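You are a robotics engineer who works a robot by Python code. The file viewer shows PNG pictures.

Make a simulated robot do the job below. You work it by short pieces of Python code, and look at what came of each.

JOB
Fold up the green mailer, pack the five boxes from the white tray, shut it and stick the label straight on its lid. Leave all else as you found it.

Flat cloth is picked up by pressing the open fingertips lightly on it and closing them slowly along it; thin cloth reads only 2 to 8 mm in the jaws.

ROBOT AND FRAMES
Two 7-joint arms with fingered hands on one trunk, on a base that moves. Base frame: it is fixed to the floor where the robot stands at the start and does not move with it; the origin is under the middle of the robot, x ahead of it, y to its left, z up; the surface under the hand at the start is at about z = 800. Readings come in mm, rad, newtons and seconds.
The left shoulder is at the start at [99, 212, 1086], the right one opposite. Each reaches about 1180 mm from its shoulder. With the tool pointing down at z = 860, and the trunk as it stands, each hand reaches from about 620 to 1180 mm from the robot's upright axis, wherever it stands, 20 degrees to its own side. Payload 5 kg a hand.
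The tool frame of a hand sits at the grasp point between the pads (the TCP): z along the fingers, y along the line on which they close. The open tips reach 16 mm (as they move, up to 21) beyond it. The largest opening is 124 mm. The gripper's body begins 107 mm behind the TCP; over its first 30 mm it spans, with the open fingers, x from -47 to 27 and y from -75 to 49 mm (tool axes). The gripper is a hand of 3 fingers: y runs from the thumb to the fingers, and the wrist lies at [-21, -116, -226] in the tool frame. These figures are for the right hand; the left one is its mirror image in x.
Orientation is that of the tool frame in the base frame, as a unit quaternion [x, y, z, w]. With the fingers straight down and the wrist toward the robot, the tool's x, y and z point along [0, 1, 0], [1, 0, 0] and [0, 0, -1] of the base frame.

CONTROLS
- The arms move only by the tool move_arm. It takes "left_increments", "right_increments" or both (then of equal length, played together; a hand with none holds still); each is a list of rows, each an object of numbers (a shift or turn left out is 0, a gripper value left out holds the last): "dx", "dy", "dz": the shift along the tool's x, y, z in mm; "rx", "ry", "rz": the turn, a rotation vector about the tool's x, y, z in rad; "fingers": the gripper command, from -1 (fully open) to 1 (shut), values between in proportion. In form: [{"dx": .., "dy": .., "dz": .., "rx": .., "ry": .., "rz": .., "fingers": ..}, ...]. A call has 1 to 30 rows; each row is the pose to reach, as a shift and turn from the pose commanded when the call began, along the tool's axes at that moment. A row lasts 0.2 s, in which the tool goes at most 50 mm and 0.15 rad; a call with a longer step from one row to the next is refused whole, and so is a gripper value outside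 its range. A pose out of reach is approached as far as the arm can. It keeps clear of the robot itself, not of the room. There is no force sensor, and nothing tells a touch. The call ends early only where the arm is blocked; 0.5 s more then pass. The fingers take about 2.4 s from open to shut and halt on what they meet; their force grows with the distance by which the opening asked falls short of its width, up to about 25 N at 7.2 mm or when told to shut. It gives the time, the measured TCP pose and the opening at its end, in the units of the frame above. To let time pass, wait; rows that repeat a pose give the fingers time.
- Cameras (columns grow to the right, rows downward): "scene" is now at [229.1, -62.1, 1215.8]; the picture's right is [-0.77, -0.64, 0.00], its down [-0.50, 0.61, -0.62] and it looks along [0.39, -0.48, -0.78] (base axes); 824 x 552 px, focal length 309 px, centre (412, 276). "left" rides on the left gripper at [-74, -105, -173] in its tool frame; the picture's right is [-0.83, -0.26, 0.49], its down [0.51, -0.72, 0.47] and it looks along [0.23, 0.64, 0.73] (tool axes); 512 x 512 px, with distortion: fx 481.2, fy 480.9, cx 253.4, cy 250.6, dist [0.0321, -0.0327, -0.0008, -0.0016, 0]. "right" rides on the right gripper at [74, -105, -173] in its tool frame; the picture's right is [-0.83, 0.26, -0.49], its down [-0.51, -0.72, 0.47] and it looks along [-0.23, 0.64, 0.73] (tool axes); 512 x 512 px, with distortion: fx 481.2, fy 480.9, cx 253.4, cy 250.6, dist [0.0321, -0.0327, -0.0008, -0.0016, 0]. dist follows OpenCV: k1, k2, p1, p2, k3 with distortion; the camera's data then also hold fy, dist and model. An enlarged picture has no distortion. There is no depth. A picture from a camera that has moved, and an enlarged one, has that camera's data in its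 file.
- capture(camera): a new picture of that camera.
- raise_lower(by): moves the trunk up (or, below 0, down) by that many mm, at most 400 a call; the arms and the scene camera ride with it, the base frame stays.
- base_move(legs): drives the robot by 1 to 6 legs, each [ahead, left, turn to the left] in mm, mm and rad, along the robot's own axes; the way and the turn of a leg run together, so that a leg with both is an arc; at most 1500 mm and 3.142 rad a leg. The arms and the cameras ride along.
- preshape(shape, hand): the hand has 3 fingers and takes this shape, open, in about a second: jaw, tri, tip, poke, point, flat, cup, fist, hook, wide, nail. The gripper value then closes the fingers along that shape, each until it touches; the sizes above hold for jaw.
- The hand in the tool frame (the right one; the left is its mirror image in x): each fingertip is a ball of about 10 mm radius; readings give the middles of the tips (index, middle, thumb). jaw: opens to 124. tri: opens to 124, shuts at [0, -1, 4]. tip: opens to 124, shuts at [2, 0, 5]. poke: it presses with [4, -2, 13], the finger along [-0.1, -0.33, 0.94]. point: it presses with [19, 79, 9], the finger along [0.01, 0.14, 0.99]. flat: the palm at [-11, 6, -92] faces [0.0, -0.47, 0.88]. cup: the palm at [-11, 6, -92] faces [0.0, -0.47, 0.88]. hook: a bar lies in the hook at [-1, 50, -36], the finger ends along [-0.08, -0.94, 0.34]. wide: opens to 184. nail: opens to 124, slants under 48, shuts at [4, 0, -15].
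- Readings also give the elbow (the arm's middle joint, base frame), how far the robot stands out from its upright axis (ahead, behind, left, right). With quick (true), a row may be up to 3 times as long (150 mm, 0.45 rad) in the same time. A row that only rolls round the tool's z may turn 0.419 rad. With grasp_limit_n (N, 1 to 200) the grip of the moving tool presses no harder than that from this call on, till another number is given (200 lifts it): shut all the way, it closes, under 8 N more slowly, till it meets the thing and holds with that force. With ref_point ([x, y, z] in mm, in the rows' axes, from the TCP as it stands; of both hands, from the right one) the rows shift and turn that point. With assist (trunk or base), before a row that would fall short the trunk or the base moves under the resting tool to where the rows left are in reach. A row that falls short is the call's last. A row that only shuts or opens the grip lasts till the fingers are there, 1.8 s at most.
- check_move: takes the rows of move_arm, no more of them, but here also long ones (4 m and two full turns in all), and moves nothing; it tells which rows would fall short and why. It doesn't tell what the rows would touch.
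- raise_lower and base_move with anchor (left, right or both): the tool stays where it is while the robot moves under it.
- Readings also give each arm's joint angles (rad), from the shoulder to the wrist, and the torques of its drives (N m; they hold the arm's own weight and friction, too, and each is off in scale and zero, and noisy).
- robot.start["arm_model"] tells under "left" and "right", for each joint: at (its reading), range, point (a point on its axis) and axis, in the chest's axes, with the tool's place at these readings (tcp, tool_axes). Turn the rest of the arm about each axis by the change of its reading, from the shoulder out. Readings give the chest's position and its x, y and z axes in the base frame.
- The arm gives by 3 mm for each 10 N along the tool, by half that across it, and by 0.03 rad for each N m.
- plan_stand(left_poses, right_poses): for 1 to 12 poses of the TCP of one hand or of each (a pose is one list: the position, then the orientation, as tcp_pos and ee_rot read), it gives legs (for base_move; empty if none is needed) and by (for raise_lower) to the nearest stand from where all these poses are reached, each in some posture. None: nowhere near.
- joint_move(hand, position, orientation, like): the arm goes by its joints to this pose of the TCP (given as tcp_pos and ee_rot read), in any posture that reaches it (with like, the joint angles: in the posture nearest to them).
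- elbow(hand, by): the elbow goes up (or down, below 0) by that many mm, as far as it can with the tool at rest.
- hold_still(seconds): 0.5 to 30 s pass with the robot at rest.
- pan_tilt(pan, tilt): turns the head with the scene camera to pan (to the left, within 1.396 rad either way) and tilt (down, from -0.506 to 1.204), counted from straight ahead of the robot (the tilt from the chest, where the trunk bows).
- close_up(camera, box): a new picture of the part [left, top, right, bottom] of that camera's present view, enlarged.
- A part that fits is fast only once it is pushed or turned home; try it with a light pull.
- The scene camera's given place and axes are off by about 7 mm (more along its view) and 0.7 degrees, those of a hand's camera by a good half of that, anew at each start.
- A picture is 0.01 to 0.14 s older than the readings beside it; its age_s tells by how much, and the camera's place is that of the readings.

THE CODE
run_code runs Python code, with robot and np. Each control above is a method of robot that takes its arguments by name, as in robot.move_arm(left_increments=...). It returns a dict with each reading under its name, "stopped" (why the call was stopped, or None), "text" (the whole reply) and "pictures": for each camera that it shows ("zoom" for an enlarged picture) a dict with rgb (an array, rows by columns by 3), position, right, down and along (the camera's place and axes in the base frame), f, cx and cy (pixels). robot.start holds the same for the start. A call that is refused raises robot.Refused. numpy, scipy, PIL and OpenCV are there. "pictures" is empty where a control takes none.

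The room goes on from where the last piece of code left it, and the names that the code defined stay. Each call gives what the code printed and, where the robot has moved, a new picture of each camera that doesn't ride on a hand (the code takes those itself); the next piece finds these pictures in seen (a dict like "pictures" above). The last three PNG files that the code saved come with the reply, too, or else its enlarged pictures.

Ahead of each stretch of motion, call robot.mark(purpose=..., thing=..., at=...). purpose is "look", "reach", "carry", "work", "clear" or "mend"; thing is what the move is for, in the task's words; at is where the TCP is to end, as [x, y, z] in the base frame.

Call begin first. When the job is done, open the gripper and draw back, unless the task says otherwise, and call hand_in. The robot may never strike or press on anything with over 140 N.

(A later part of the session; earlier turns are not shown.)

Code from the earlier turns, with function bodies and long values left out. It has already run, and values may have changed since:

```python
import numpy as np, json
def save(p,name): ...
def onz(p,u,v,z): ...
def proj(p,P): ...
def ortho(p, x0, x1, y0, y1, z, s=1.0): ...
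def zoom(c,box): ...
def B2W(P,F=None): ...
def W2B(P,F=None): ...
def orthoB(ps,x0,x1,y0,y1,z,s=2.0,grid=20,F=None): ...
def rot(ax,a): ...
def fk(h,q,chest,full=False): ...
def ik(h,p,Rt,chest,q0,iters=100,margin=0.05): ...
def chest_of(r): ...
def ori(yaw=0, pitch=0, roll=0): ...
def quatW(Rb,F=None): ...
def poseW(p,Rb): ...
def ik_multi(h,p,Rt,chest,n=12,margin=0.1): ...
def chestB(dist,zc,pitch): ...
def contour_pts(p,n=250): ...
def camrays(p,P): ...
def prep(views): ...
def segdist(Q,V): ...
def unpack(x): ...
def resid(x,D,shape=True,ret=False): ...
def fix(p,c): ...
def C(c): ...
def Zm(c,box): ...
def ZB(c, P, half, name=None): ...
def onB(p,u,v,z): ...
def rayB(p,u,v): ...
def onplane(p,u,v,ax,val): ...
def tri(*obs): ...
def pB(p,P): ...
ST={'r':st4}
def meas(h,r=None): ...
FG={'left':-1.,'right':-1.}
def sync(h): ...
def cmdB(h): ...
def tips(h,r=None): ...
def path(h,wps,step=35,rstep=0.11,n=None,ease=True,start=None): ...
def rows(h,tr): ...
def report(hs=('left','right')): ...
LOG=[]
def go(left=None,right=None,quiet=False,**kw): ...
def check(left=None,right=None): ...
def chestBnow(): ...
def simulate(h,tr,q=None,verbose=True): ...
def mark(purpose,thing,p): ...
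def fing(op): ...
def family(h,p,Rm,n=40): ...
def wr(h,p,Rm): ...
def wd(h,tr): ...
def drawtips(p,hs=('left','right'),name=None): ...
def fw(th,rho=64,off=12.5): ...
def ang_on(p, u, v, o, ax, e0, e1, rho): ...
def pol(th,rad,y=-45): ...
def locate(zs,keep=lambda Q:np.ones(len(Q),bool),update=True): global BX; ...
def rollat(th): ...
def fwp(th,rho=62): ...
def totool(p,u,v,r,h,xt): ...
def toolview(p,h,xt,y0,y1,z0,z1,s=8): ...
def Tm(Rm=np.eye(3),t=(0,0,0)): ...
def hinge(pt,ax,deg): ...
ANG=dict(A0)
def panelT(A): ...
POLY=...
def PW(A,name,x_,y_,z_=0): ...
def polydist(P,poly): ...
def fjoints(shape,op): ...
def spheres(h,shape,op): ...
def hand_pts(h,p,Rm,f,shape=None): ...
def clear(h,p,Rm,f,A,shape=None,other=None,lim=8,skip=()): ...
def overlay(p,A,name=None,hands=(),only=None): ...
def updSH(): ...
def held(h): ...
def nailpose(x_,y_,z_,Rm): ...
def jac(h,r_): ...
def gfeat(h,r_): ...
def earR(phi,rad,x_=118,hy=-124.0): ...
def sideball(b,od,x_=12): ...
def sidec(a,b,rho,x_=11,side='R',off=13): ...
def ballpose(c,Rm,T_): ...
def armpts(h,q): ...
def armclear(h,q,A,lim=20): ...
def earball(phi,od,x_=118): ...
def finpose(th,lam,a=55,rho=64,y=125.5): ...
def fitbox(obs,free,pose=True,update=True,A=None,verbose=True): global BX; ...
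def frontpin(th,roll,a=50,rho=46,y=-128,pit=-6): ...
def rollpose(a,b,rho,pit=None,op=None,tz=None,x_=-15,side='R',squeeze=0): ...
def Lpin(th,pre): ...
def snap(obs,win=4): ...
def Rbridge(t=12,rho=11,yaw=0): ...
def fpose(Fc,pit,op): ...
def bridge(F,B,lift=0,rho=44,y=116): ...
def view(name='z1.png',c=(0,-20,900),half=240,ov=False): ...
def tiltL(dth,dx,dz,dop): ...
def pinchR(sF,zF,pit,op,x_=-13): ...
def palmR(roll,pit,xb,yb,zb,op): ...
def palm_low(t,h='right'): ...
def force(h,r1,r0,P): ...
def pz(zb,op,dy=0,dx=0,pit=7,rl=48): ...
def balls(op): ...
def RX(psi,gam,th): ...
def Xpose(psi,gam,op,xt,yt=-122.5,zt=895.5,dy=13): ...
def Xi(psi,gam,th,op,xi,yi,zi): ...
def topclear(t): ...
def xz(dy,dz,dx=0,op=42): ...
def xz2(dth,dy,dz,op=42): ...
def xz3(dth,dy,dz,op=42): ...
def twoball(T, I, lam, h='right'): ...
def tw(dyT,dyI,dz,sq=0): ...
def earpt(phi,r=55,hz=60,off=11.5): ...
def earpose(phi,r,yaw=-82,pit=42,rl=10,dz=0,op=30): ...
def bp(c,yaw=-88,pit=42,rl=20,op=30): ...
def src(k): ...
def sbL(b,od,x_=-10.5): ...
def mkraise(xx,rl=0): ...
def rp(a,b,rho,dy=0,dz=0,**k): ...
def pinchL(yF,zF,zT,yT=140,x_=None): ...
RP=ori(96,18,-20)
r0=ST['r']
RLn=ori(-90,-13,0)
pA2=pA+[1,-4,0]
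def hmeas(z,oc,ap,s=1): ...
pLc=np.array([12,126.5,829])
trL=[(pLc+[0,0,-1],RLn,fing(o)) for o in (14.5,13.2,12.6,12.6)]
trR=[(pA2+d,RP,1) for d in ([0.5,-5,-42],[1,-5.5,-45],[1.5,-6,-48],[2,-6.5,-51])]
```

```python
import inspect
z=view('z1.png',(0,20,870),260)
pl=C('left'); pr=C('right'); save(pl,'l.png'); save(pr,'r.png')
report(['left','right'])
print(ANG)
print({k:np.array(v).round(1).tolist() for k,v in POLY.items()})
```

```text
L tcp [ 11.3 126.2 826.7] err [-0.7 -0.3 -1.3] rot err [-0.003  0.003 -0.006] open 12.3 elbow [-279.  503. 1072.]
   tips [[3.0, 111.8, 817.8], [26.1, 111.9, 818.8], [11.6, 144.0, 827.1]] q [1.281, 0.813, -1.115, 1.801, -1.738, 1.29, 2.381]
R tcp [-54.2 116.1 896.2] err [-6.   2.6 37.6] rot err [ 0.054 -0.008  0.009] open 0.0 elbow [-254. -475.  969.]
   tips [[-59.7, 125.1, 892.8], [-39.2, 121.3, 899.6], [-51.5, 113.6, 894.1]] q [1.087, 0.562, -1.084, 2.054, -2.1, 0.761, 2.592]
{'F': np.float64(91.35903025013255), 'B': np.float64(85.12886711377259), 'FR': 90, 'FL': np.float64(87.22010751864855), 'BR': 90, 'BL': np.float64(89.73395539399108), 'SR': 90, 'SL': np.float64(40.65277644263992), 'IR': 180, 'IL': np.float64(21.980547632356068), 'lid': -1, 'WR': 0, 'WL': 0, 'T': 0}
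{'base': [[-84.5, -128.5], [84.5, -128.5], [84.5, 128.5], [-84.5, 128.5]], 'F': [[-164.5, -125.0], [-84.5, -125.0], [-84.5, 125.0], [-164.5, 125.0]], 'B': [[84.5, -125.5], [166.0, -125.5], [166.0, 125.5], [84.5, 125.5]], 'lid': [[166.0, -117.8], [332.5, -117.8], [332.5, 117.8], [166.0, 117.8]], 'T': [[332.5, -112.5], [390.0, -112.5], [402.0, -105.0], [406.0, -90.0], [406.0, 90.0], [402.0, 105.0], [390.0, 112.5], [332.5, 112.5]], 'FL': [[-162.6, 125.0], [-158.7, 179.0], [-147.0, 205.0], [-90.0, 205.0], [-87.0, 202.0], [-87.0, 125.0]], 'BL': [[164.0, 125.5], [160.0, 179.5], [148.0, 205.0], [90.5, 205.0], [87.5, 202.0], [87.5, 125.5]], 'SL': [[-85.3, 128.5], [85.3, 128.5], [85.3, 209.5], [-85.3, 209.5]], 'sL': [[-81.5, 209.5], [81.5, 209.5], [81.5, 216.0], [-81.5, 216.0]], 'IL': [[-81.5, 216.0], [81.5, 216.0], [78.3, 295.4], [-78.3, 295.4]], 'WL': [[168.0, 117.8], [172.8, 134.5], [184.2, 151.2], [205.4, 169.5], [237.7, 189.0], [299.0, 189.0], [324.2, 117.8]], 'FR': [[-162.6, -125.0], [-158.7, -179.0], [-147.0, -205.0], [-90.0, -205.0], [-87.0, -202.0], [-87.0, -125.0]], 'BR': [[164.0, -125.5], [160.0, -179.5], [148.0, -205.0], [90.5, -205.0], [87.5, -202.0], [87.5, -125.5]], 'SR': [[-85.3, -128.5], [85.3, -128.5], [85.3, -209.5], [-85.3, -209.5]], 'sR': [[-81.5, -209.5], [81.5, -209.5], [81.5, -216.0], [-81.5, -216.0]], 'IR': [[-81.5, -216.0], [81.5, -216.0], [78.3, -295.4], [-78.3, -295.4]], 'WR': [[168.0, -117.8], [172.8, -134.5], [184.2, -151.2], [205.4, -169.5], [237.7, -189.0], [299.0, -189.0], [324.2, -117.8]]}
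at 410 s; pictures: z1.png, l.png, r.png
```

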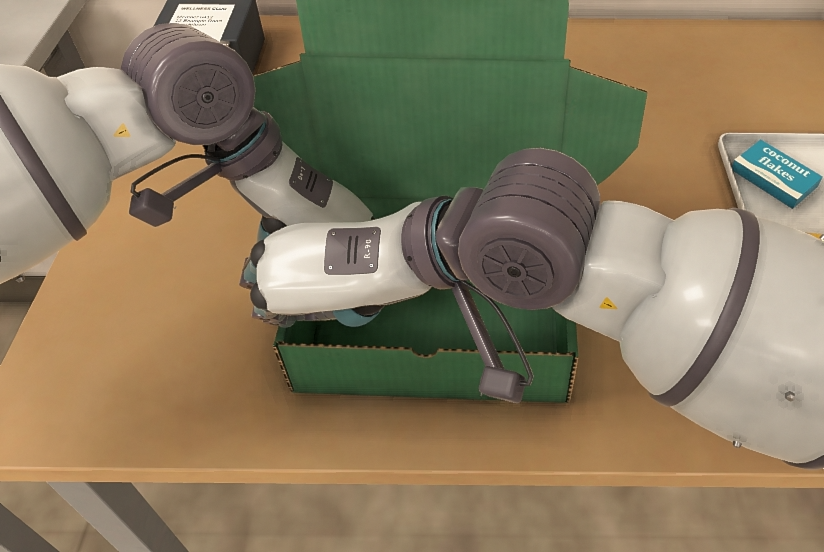

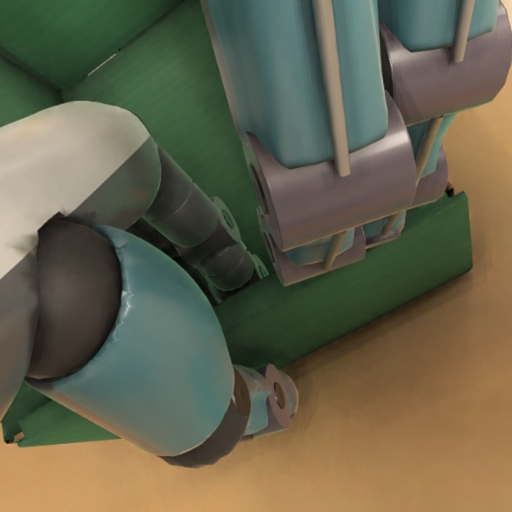

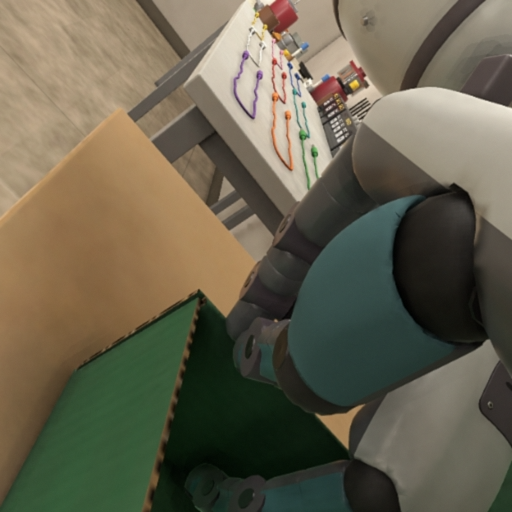

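```python
print([ (i,r['text'][:300]) for i,r in enumerate(LOG) if 'click' in r['text'].lower()])
print(LOG[-1]['text'])
z1=Zm('left',[190,210,310,330]); save(z1,'z1.png')
z2=Zm('left',[410,150,500,240]); save(z2,'z2.png')
z3=Zm('left',[0,390,90,480]); save(z3,'z3.png')
```

```text
[]
time_s: 410.1
left_tcp_pos: [511.5, -201.4, 826.7]
left_ee_rot: [0.977, -0.181, 0.019, -0.11]
left_opening: 12.3
left_shape: jaw
left_fingertips: [[-8.2, 16.1, 5.5], [14.9, 15.6, 4.5], [0.1, -17.4, 3.5]]
left_joint angles: [1.281, 0.813, -1.115, 1.801, -1.738, 1.29, 2.381]
left_joint torques: [32.24, 10.61, 15.38, 8.18, 0.14, -0.27, -0.02]
left_elbow: [372.3, 253.1, 1072.4]
right_tcp_pos: [446.6, -187.8, 896.2]
right_ee_rot: [0.149, 0.956, 0.157, 0.198]
right_opening: 0.0
right_shape: jaw
right_fingertips: [[6.5, 7.7, 4.6], [-15.2, 4.4, 3.7], [-1.9, -3.4, 1.7]]
right_joint angles: [1.087, 0.562, -1.084, 2.054, -2.1, 0.761, 2.592]
right_joint torques: [-0.01, 24.64, -17.47, -16.63, -3.75, 11.36, -0.85]
right_elbow: [51.6, -670.9, 969.3]
left joints allow a turn about the tool's z of: [2.967, -0.524]
right joints allow a turn about the tool's z of: [0.698, -4.712]
trunk travel left (down, up): [-475.0, 88.0]
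robot x, y, heading: [-122.6, -144.5, -0.335]
stands out: [706.0, 260.0, 628.0, 530.0]
chest position: [-93.6, -157.7, 1292.9]
chest axes: [[0.872, -0.3031, -0.3844], [0.3288, 0.9444, 0.0013], [0.3626, -0.1276, 0.9232]]
head pan, tilt: [0.002, 0.799]
at 410 s; pictures: z1.png, z2.png, z3.png
```

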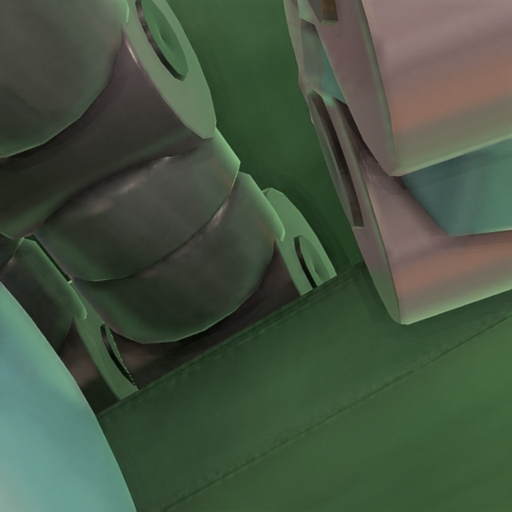

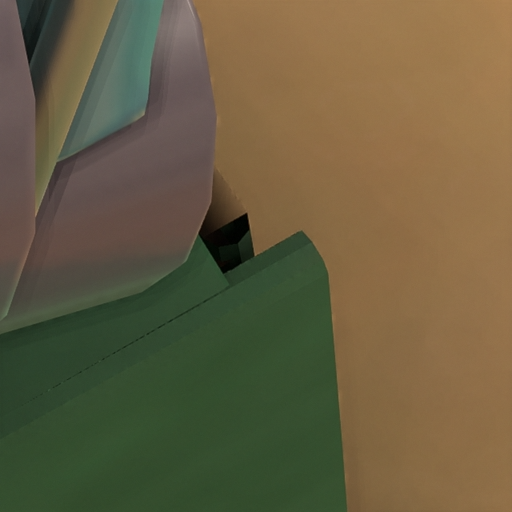

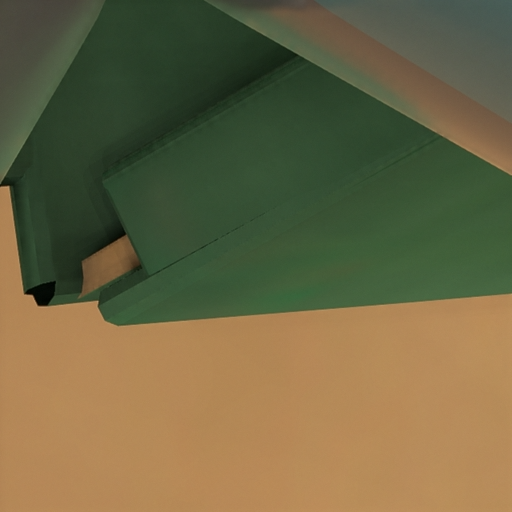

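```python
z1=Zm('right',[180,270,300,390]); save(z1,'z1.png')
z2=Zm('right',[110,400,230,512]); save(z2,'z2.png')
print(force('right',ST['r'],r0,tips('right')[0]))
z3=ZB('scene',(-70,125,880),50,'z3.png')
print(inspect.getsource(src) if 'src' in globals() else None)
```

```text
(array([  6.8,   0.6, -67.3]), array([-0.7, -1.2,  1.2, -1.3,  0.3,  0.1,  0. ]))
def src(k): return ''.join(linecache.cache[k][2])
at 410 s; pictures: z1.png, z2.png, z3.png
```

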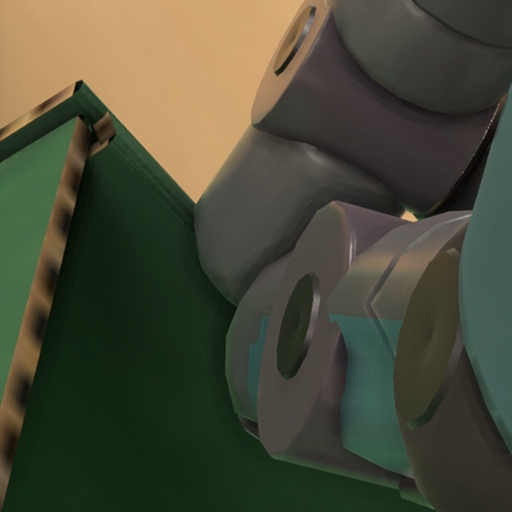

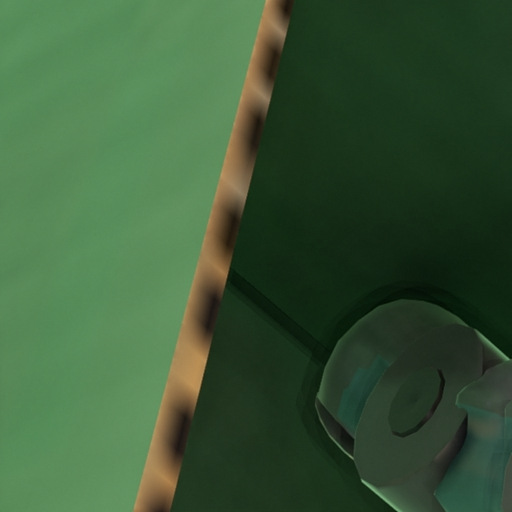

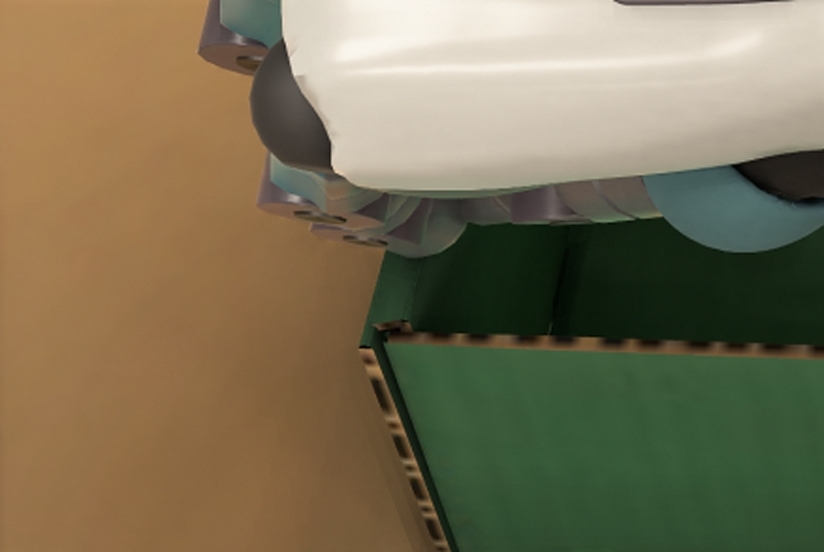

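```python
mark('work','inner left wall of the green mailer',pLc+[0,2.2,-1])
print(FG,cmdB('left')[0])
go(left=[(pLc+[0,1.1,-1],RLn,FG['left']),(pLc+[0,2.2,-1],RLn,FG['left']),(pLc+[0,2.2,-1],RLn,FG['left'])])
report(['right'])
print(force('right',ST['r'],r0,tips('right')[0]))
z1=Zm('right',[180,270,300,390]); save(z1,'z1.png')
z2=Zm('left',[0,390,90,480]); save(z2,'z2.png')
z3=ZB('scene',(-70,125,880),50,'z3.png')
```

```text
{'left': 0.7967741935483871, 'right': 1} [ 12.  126.5 828. ]
L tcp [ 11.6 128.9 828.9] err [-0.4  0.2  0.9] rot err [-0.003  0.003 -0.006] open 11.5 elbow [-278.  503. 1072.]
   tips [[3.3, 113.9, 818.8], [26.9, 113.5, 820.3], [11.8, 146.6, 829.3]] q [1.281, 0.817, -1.114, 1.803, -1.735, 1.29, 2.377]
R tcp [-54.2 116.1 896.2] err [-6.   2.6 37.6] rot err [ 0.054 -0.008  0.009] open 0.0 elbow [-254. -475.  969.]
   tips [[-59.1, 126.7, 893.5], [-39.2, 121.3, 899.6], [-51.5, 113.6, 894.1]] q [1.087, 0.562, -1.084, 2.054, -2.1, 0.761, 2.592]
(array([  8. ,   2.6, -67.8]), array([-0.7, -1. ,  1. , -1.1,  0.2,  0.1,  0. ]))
at 411 s; pictures: scene, z1.png, z2.png, z3.png
```

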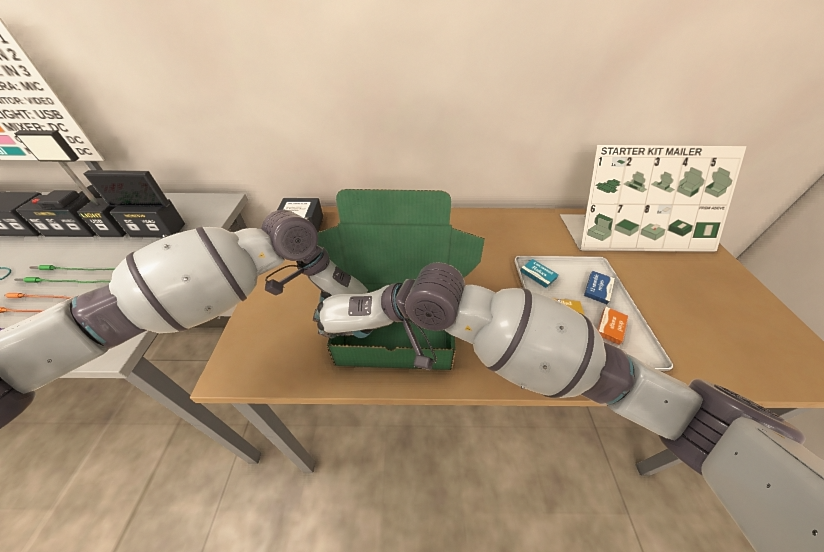

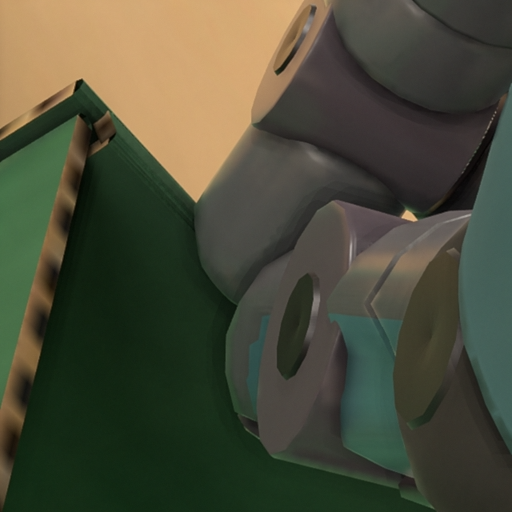

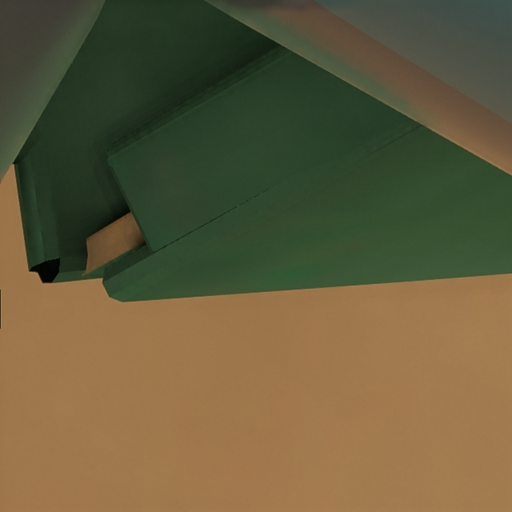

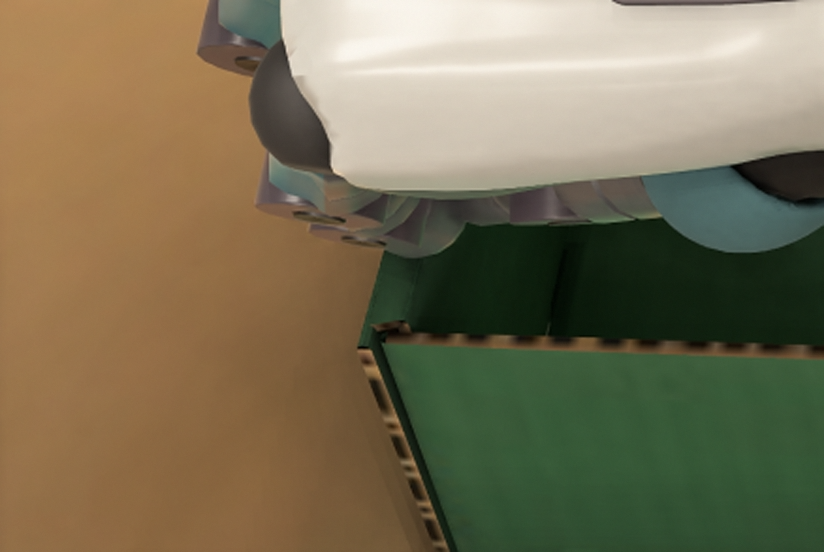

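```python
za=ZB('scene',(-50,120,830),50); zr_a=Zm('right',[110,400,230,512])
mark('work','inner left wall of the green mailer',pLc+[0,-3,-1])
go(left=[(pLc+[0,0,-1],RLn,FG['left']),(pLc+[0,-3,-1],RLn,FG['left']),(pLc+[0,-3,-1],RLn,FG['left'])])
zb=ZB('scene',(-50,120,830),50); zr_b=Zm('right',[110,400,230,512])
from PIL import Image
Image.fromarray(np.hstack([fix(za['rgb']) if False else za['rgb'],zb['rgb']])).save('z1.png')
Image.fromarray(np.clip(np.hstack([zr_a['rgb'],zr_b['rgb']])*2.5,0,255).astype(np.uint8)).save('z2.png')
```

```text
L tcp [ 11.8 124.7 825.8] err [-0.2  1.2 -2.2] rot err [-0.003  0.003 -0.006] open 12.5 elbow [-276.  499. 1074.]
   tips [[3.7, 110.0, 817.4], [27.3, 109.5, 817.6], [12.0, 142.4, 826.2]] q [1.281, 0.808, -1.115, 1.799, -1.742, 1.29, 2.384]
at 413 s; pictures: scene, z1.png, z2.png
```

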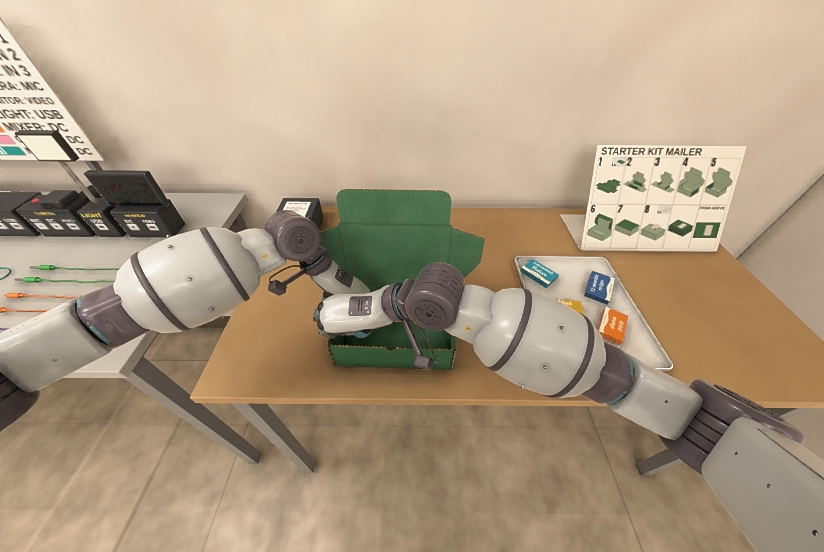

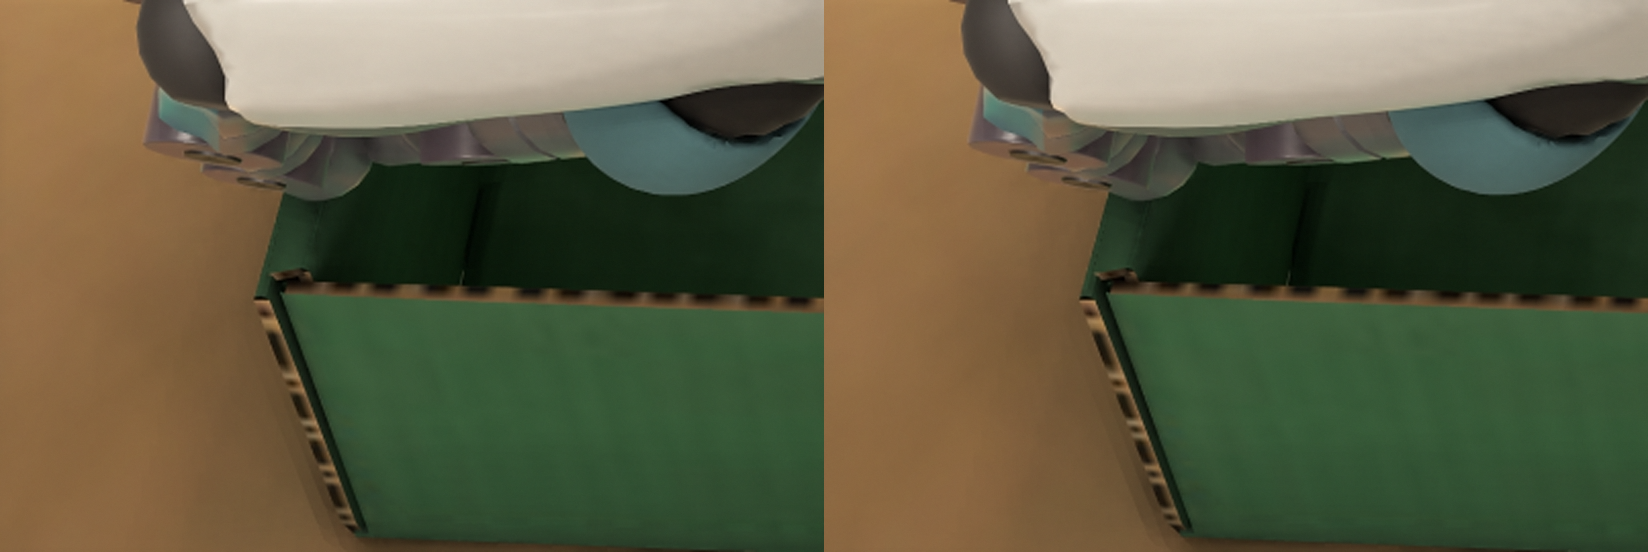

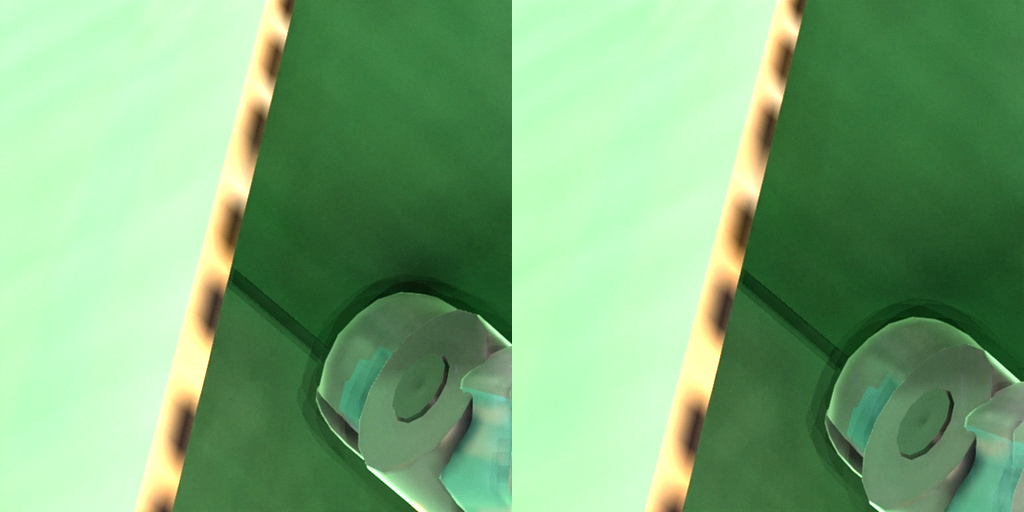

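```python
mark('clear','left ridge of the green mailer',pA2+[0,-2,0])
go(right=path('right',[(pA2+[1,-4,-20],RP),(pA2+[0,-2,0],RP)],step=12))
report(['left'])
zc=ZB('scene',(-50,120,830),50)
Image.fromarray(np.hstack([zb['rgb'],zc['rgb']])).save('z1.png')
z2=Zm('left',[0,390,90,480]); save(z2,'z2.png')
zr_c=ZB('right',(-15,118,805),30)
Image.fromarray(np.clip(np.hstack([zr_b['rgb'],zr_c['rgb']])*2.5,0,255).astype(np.uint8)).save('z3.png')
```

```text
R tcp [-51.3 118.8 911. ] err [-1.   0.8  1.4] rot err [-0.002 -0.001 -0.001] open 0.0 elbow [-239. -468.  979.]
   tips [[-56.5, 127.0, 906.5], [-36.2, 124.0, 914.0], [-48.2, 115.0, 909.4]] q [1.124, 0.543, -1.08, 2.079, -2.14, 0.852, 2.662]
L tcp [ 16.3 125.5 823.3] err [ 4.3  2.  -4.7] rot err [-0.005  0.004 -0.006] open 14.7 elbow [-274.  499. 1075.]
   tips [[8.2, 110.9, 814.9], [32.5, 111.4, 815.5], [16.3, 142.8, 824.1]] q [1.283, 0.808, -1.115, 1.801, -1.742, 1.292, 2.386]
at 415 s; pictures: scene, z1.png, z2.png, z3.png
```

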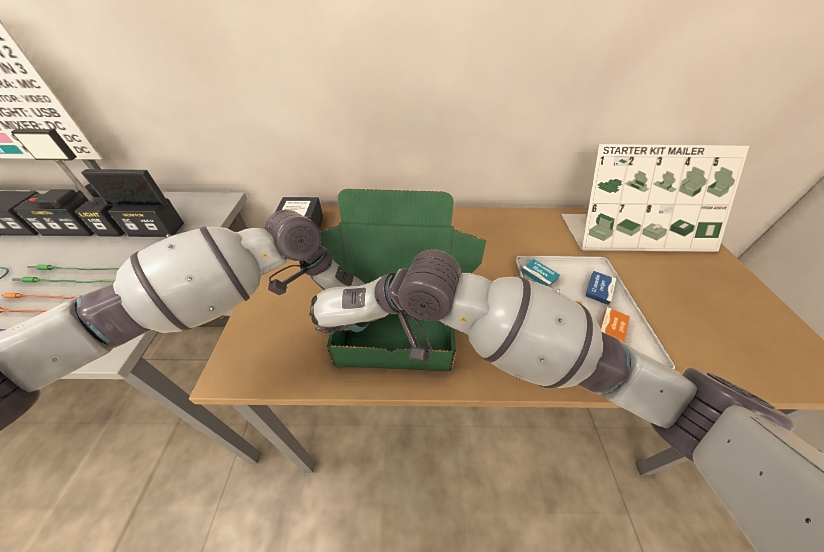

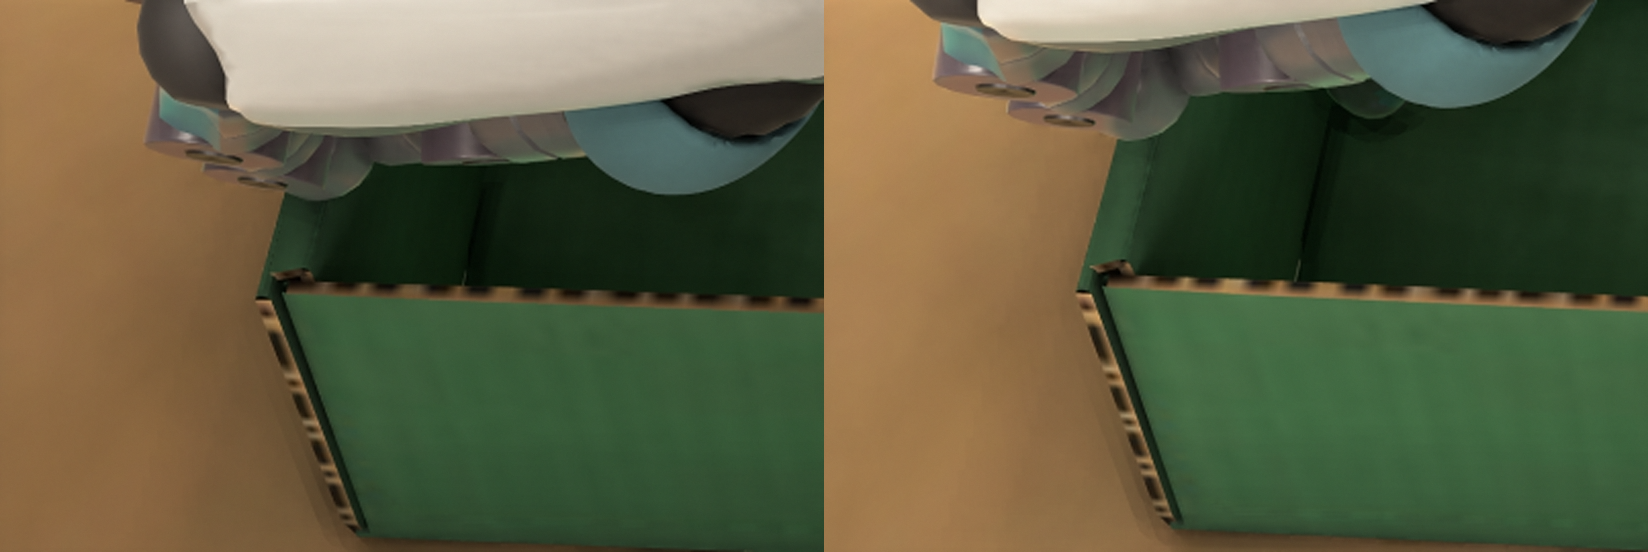

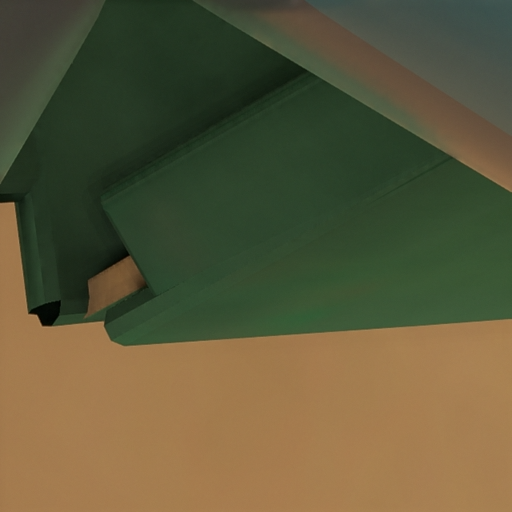

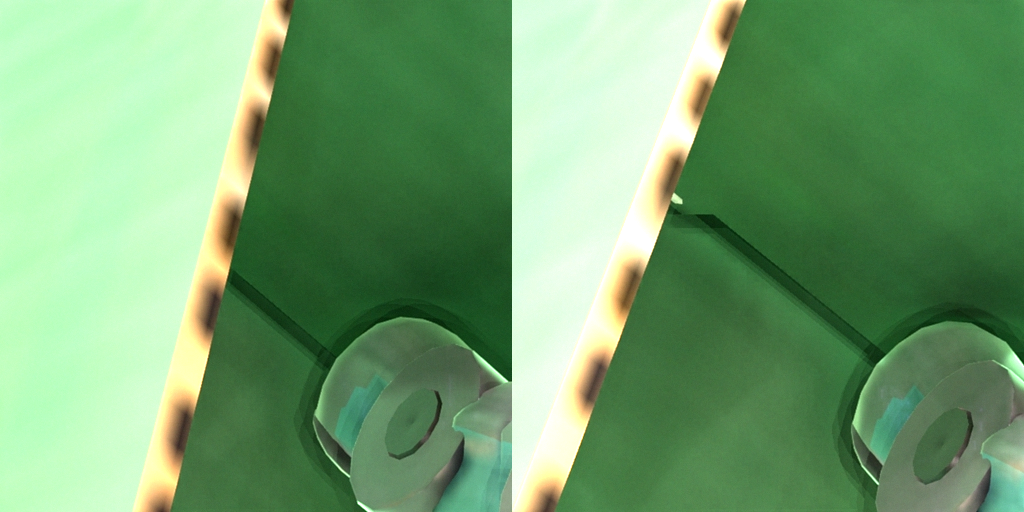

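```python
zr_c=ZB('right',(-15,118,805),30)
mark('work','inner left wall of the green mailer',pLc+[-2,-7,3])
go(left=[(pLc+[-1,-5,1],RLn,FG['left']),(pLc+[-2,-7,3],RLn,FG['left']),(pLc+[-2,-7,3],RLn,FG['left'])])
zd=ZB('scene',(-50,120,830),50)
Image.fromarray(np.hstack([zc['rgb'],zd['rgb']])).save('z1.png')
zr_d=ZB('right',(-15,118,805),30)
Image.fromarray(np.clip(np.hstack([zr_c['rgb'],zr_d['rgb']])*2.5,0,255).astype(np.uint8)).save('z3.png')
```

```text
L tcp [  9.3 120.4 831.5] err [-0.7  0.9 -0.5] rot err [-0.004  0.005 -0.006] open 12.3 elbow [-277.  502. 1074.]
   tips [[1.1, 105.8, 823.1], [23.6, 105.3, 823.3], [8.5, 138.2, 831.3]] q [1.283, 0.81, -1.114, 1.826, -1.745, 1.297, 2.407]
at 417 s; pictures: scene, z1.png, z3.png
```

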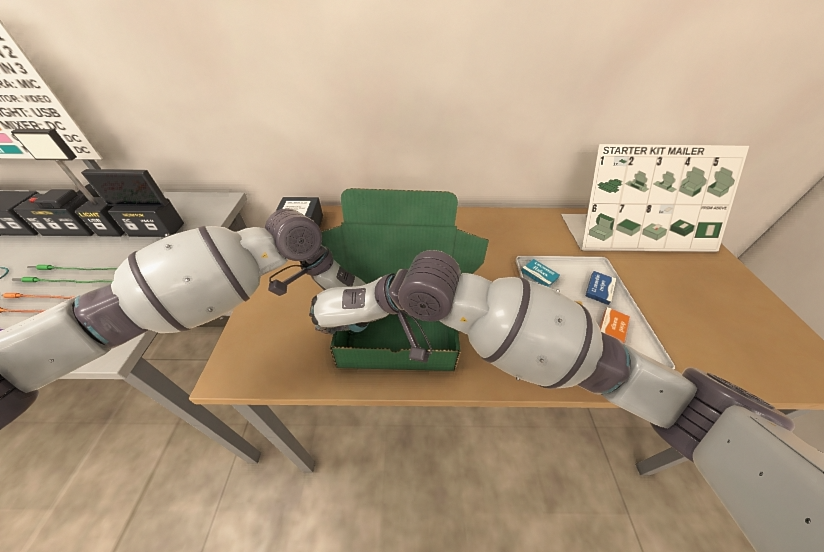

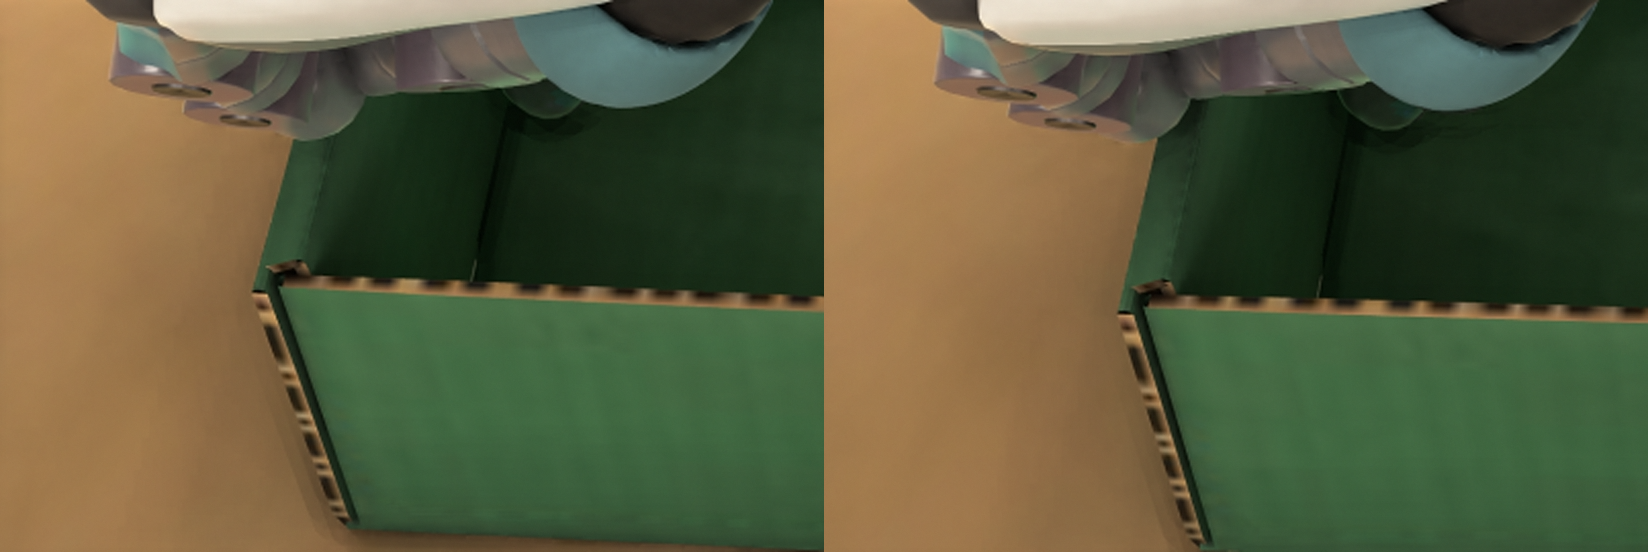

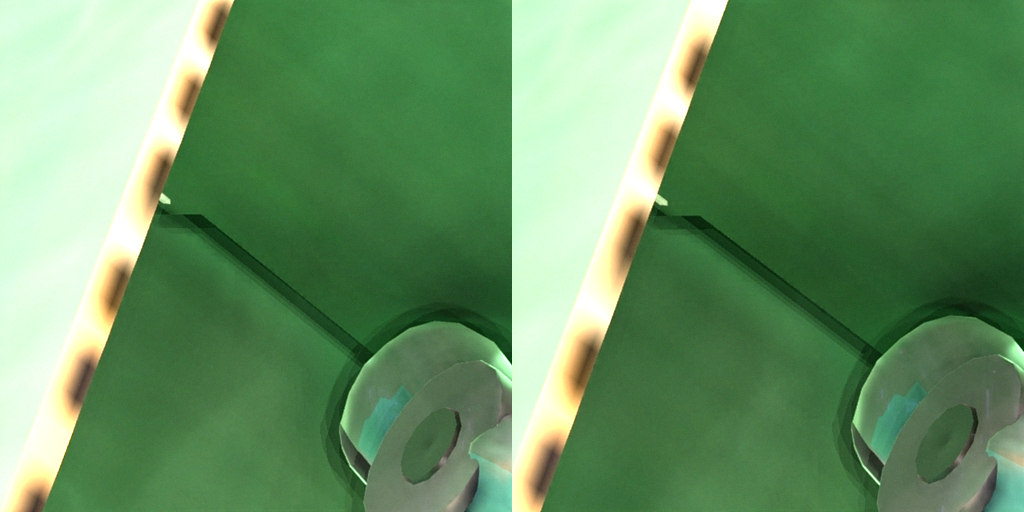

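```python
pL=pLc+[-2,-9,3]
mark('work','inner left wall of the green mailer',pL)
go(left=[(pL,RLn,fing(25))]*3)
ze=ZB('scene',(-50,120,830),50)
Image.fromarray(np.hstack([zd['rgb'],ze['rgb']])).save('z1.png')
zr_e=ZB('right',(-15,118,805),30)
Image.fromarray(np.clip(np.hstack([zr_d['rgb'],zr_e['rgb']])*2.5,0,255).astype(np.uint8)).save('z3.png')
```

```text
L tcp [  9.  117.6 830.6] err [-1.   0.1 -1.4] rot err [-0.004  0.006 -0.004] open 28.0 elbow [-272.  497. 1073.]
   tips [[0.7, 94.3, 820.0], [25.3, 95.9, 820.3], [9.1, 142.3, 832.8]] q [1.285, 0.806, -1.114, 1.826, -1.745, 1.299, 2.41]
at 418 s; pictures: scene, z1.png, z3.png
```

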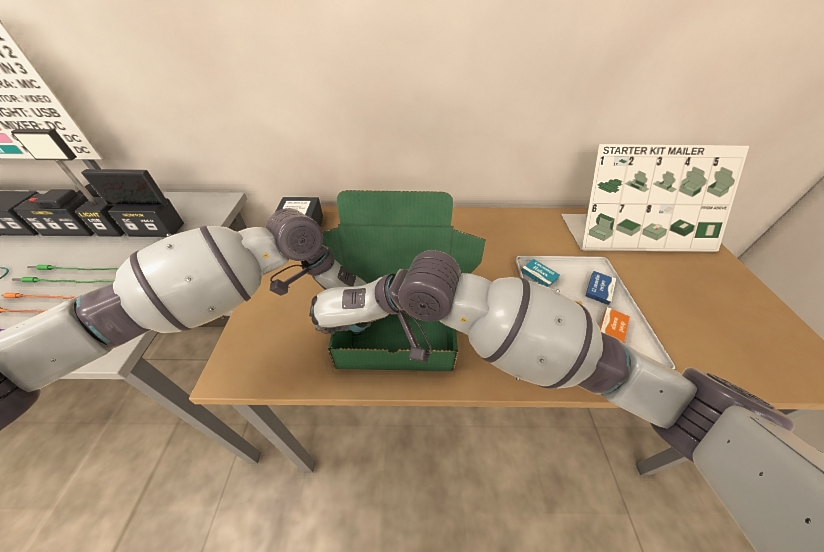

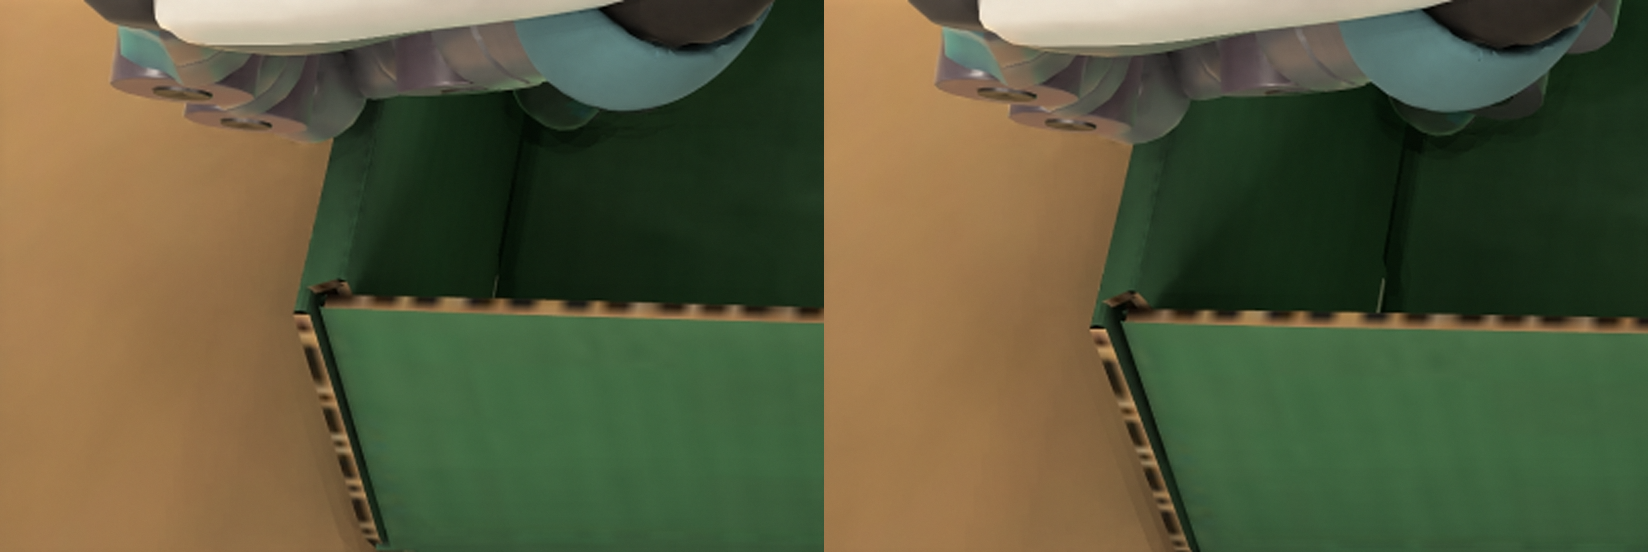

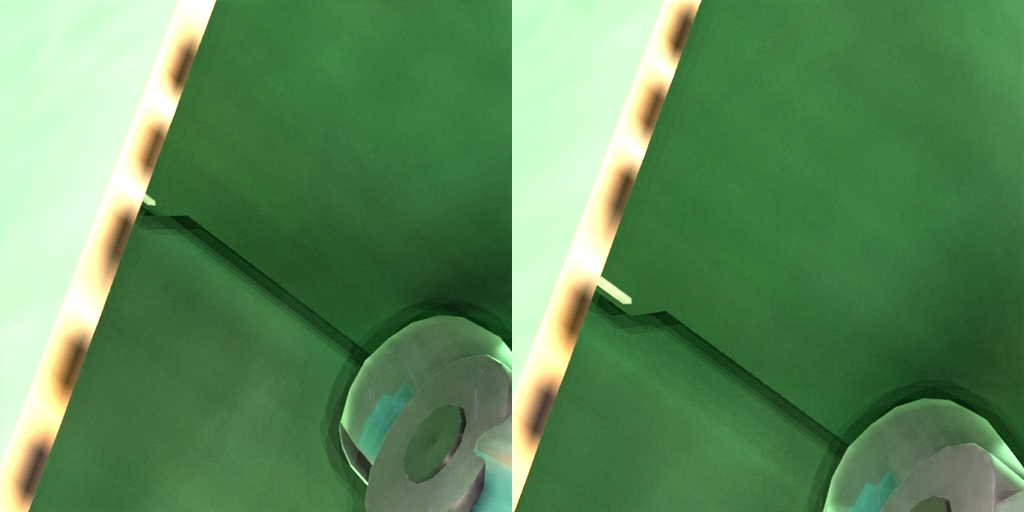

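```python
import linecache,re
ks=sorted([k for k in linecache.cache if re.match(r'code\d+',k)],key=lambda k:int(re.sub(r'\D','',k)))
pL=np.array([10,126.3,830.])
mark('work','inner left wall of the green mailer',pL)
go(left=path('left',[(pL,RLn,fing(10))],n=5))
zr=ZB('right',(-80,124,884),26,'z3.png'); zs=view('z1.png',c=(0,0,860),half=170,ov=False)
print(pB(zr,np.array([(-85.3,128.5,882),(-81.5,122.5,884.5)])).round(0))
pts=np.array([(-85.3,128.5,882),(-85.3,-128.5,882),(-85.3,128.5,801),(-85.3,-128.5,801),(85.3,-128.5,882)])
print(pB(zs,pts).round(0))
```

```text
L tcp [ 11.3 125.1 829.9] err [ 1.3 -1.2 -0.1] rot err [-0.005  0.004 -0.004] open 15.3 elbow [-282.  502. 1075.]
   tips [[1.9, 112.5, 823.2], [27.1, 110.8, 823.7], [10.4, 136.2, 831.1]] q [1.278, 0.82, -1.108, 1.822, -1.738, 1.293, 2.395]
[[219. 206.]
 [248. 257.]]
[[171. 377.]
 [637. 389.]
 [196. 447.]
 [622. 459.]
 [618. 157.]]
at 420 s; pictures: scene, z3.png, z1.png
```

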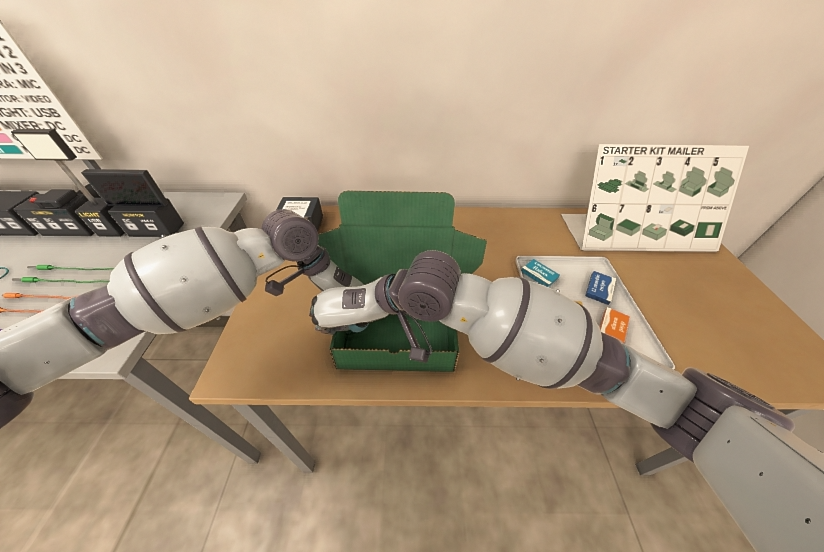

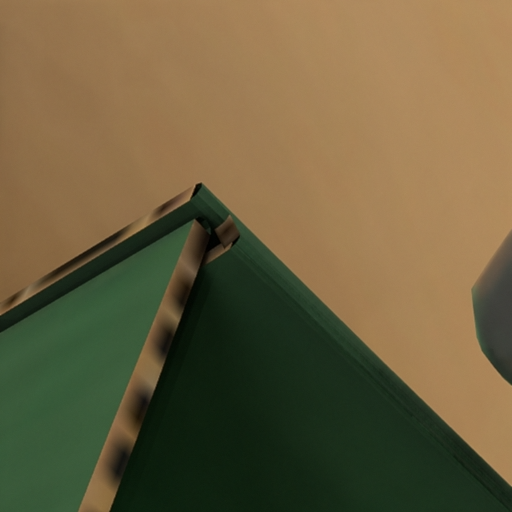

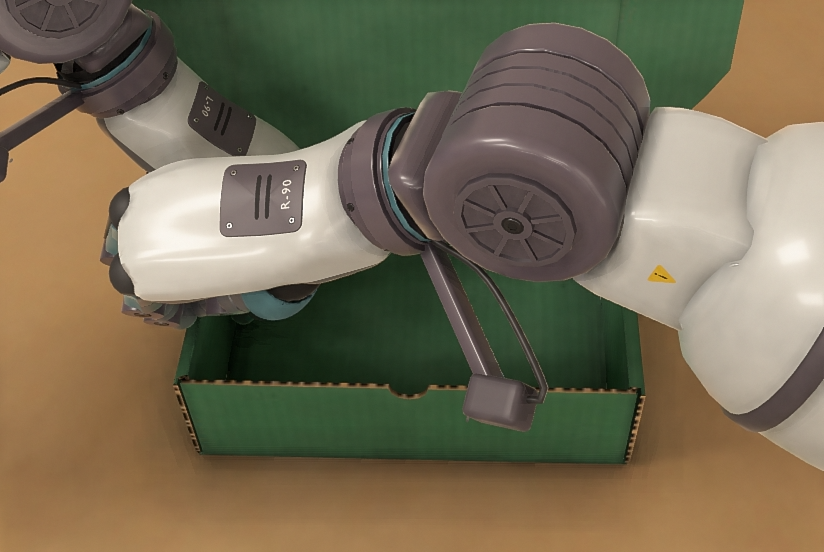

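```python
rc=robot.capture(camera='left'); print(rc['text'][:700])
zs=view('z1.png',c=(0,0,860),half=170)
print(onB(zr,199,186,882).round(1))
zc1=ZB('scene',(-85,120,850),50,'z1.png'); zc2=ZB('scene',(-85,-120,850),50,'z2.png')
print(pB(zc1,pts).round(0),pB(zc2,pts).round(0))
```

```text
taken
[-88.4 128.6 882. ]
[[ 341.  195.]
 [1810.  234.]
 [ 421.  416.]
 [1762.  452.]
 [1748. -498.]] [[-975.  161.]
 [ 494.  200.]
 [-896.  382.]
 [ 446.  418.]
 [ 432. -532.]]
at 420 s; pictures: z1.png, z2.png
```

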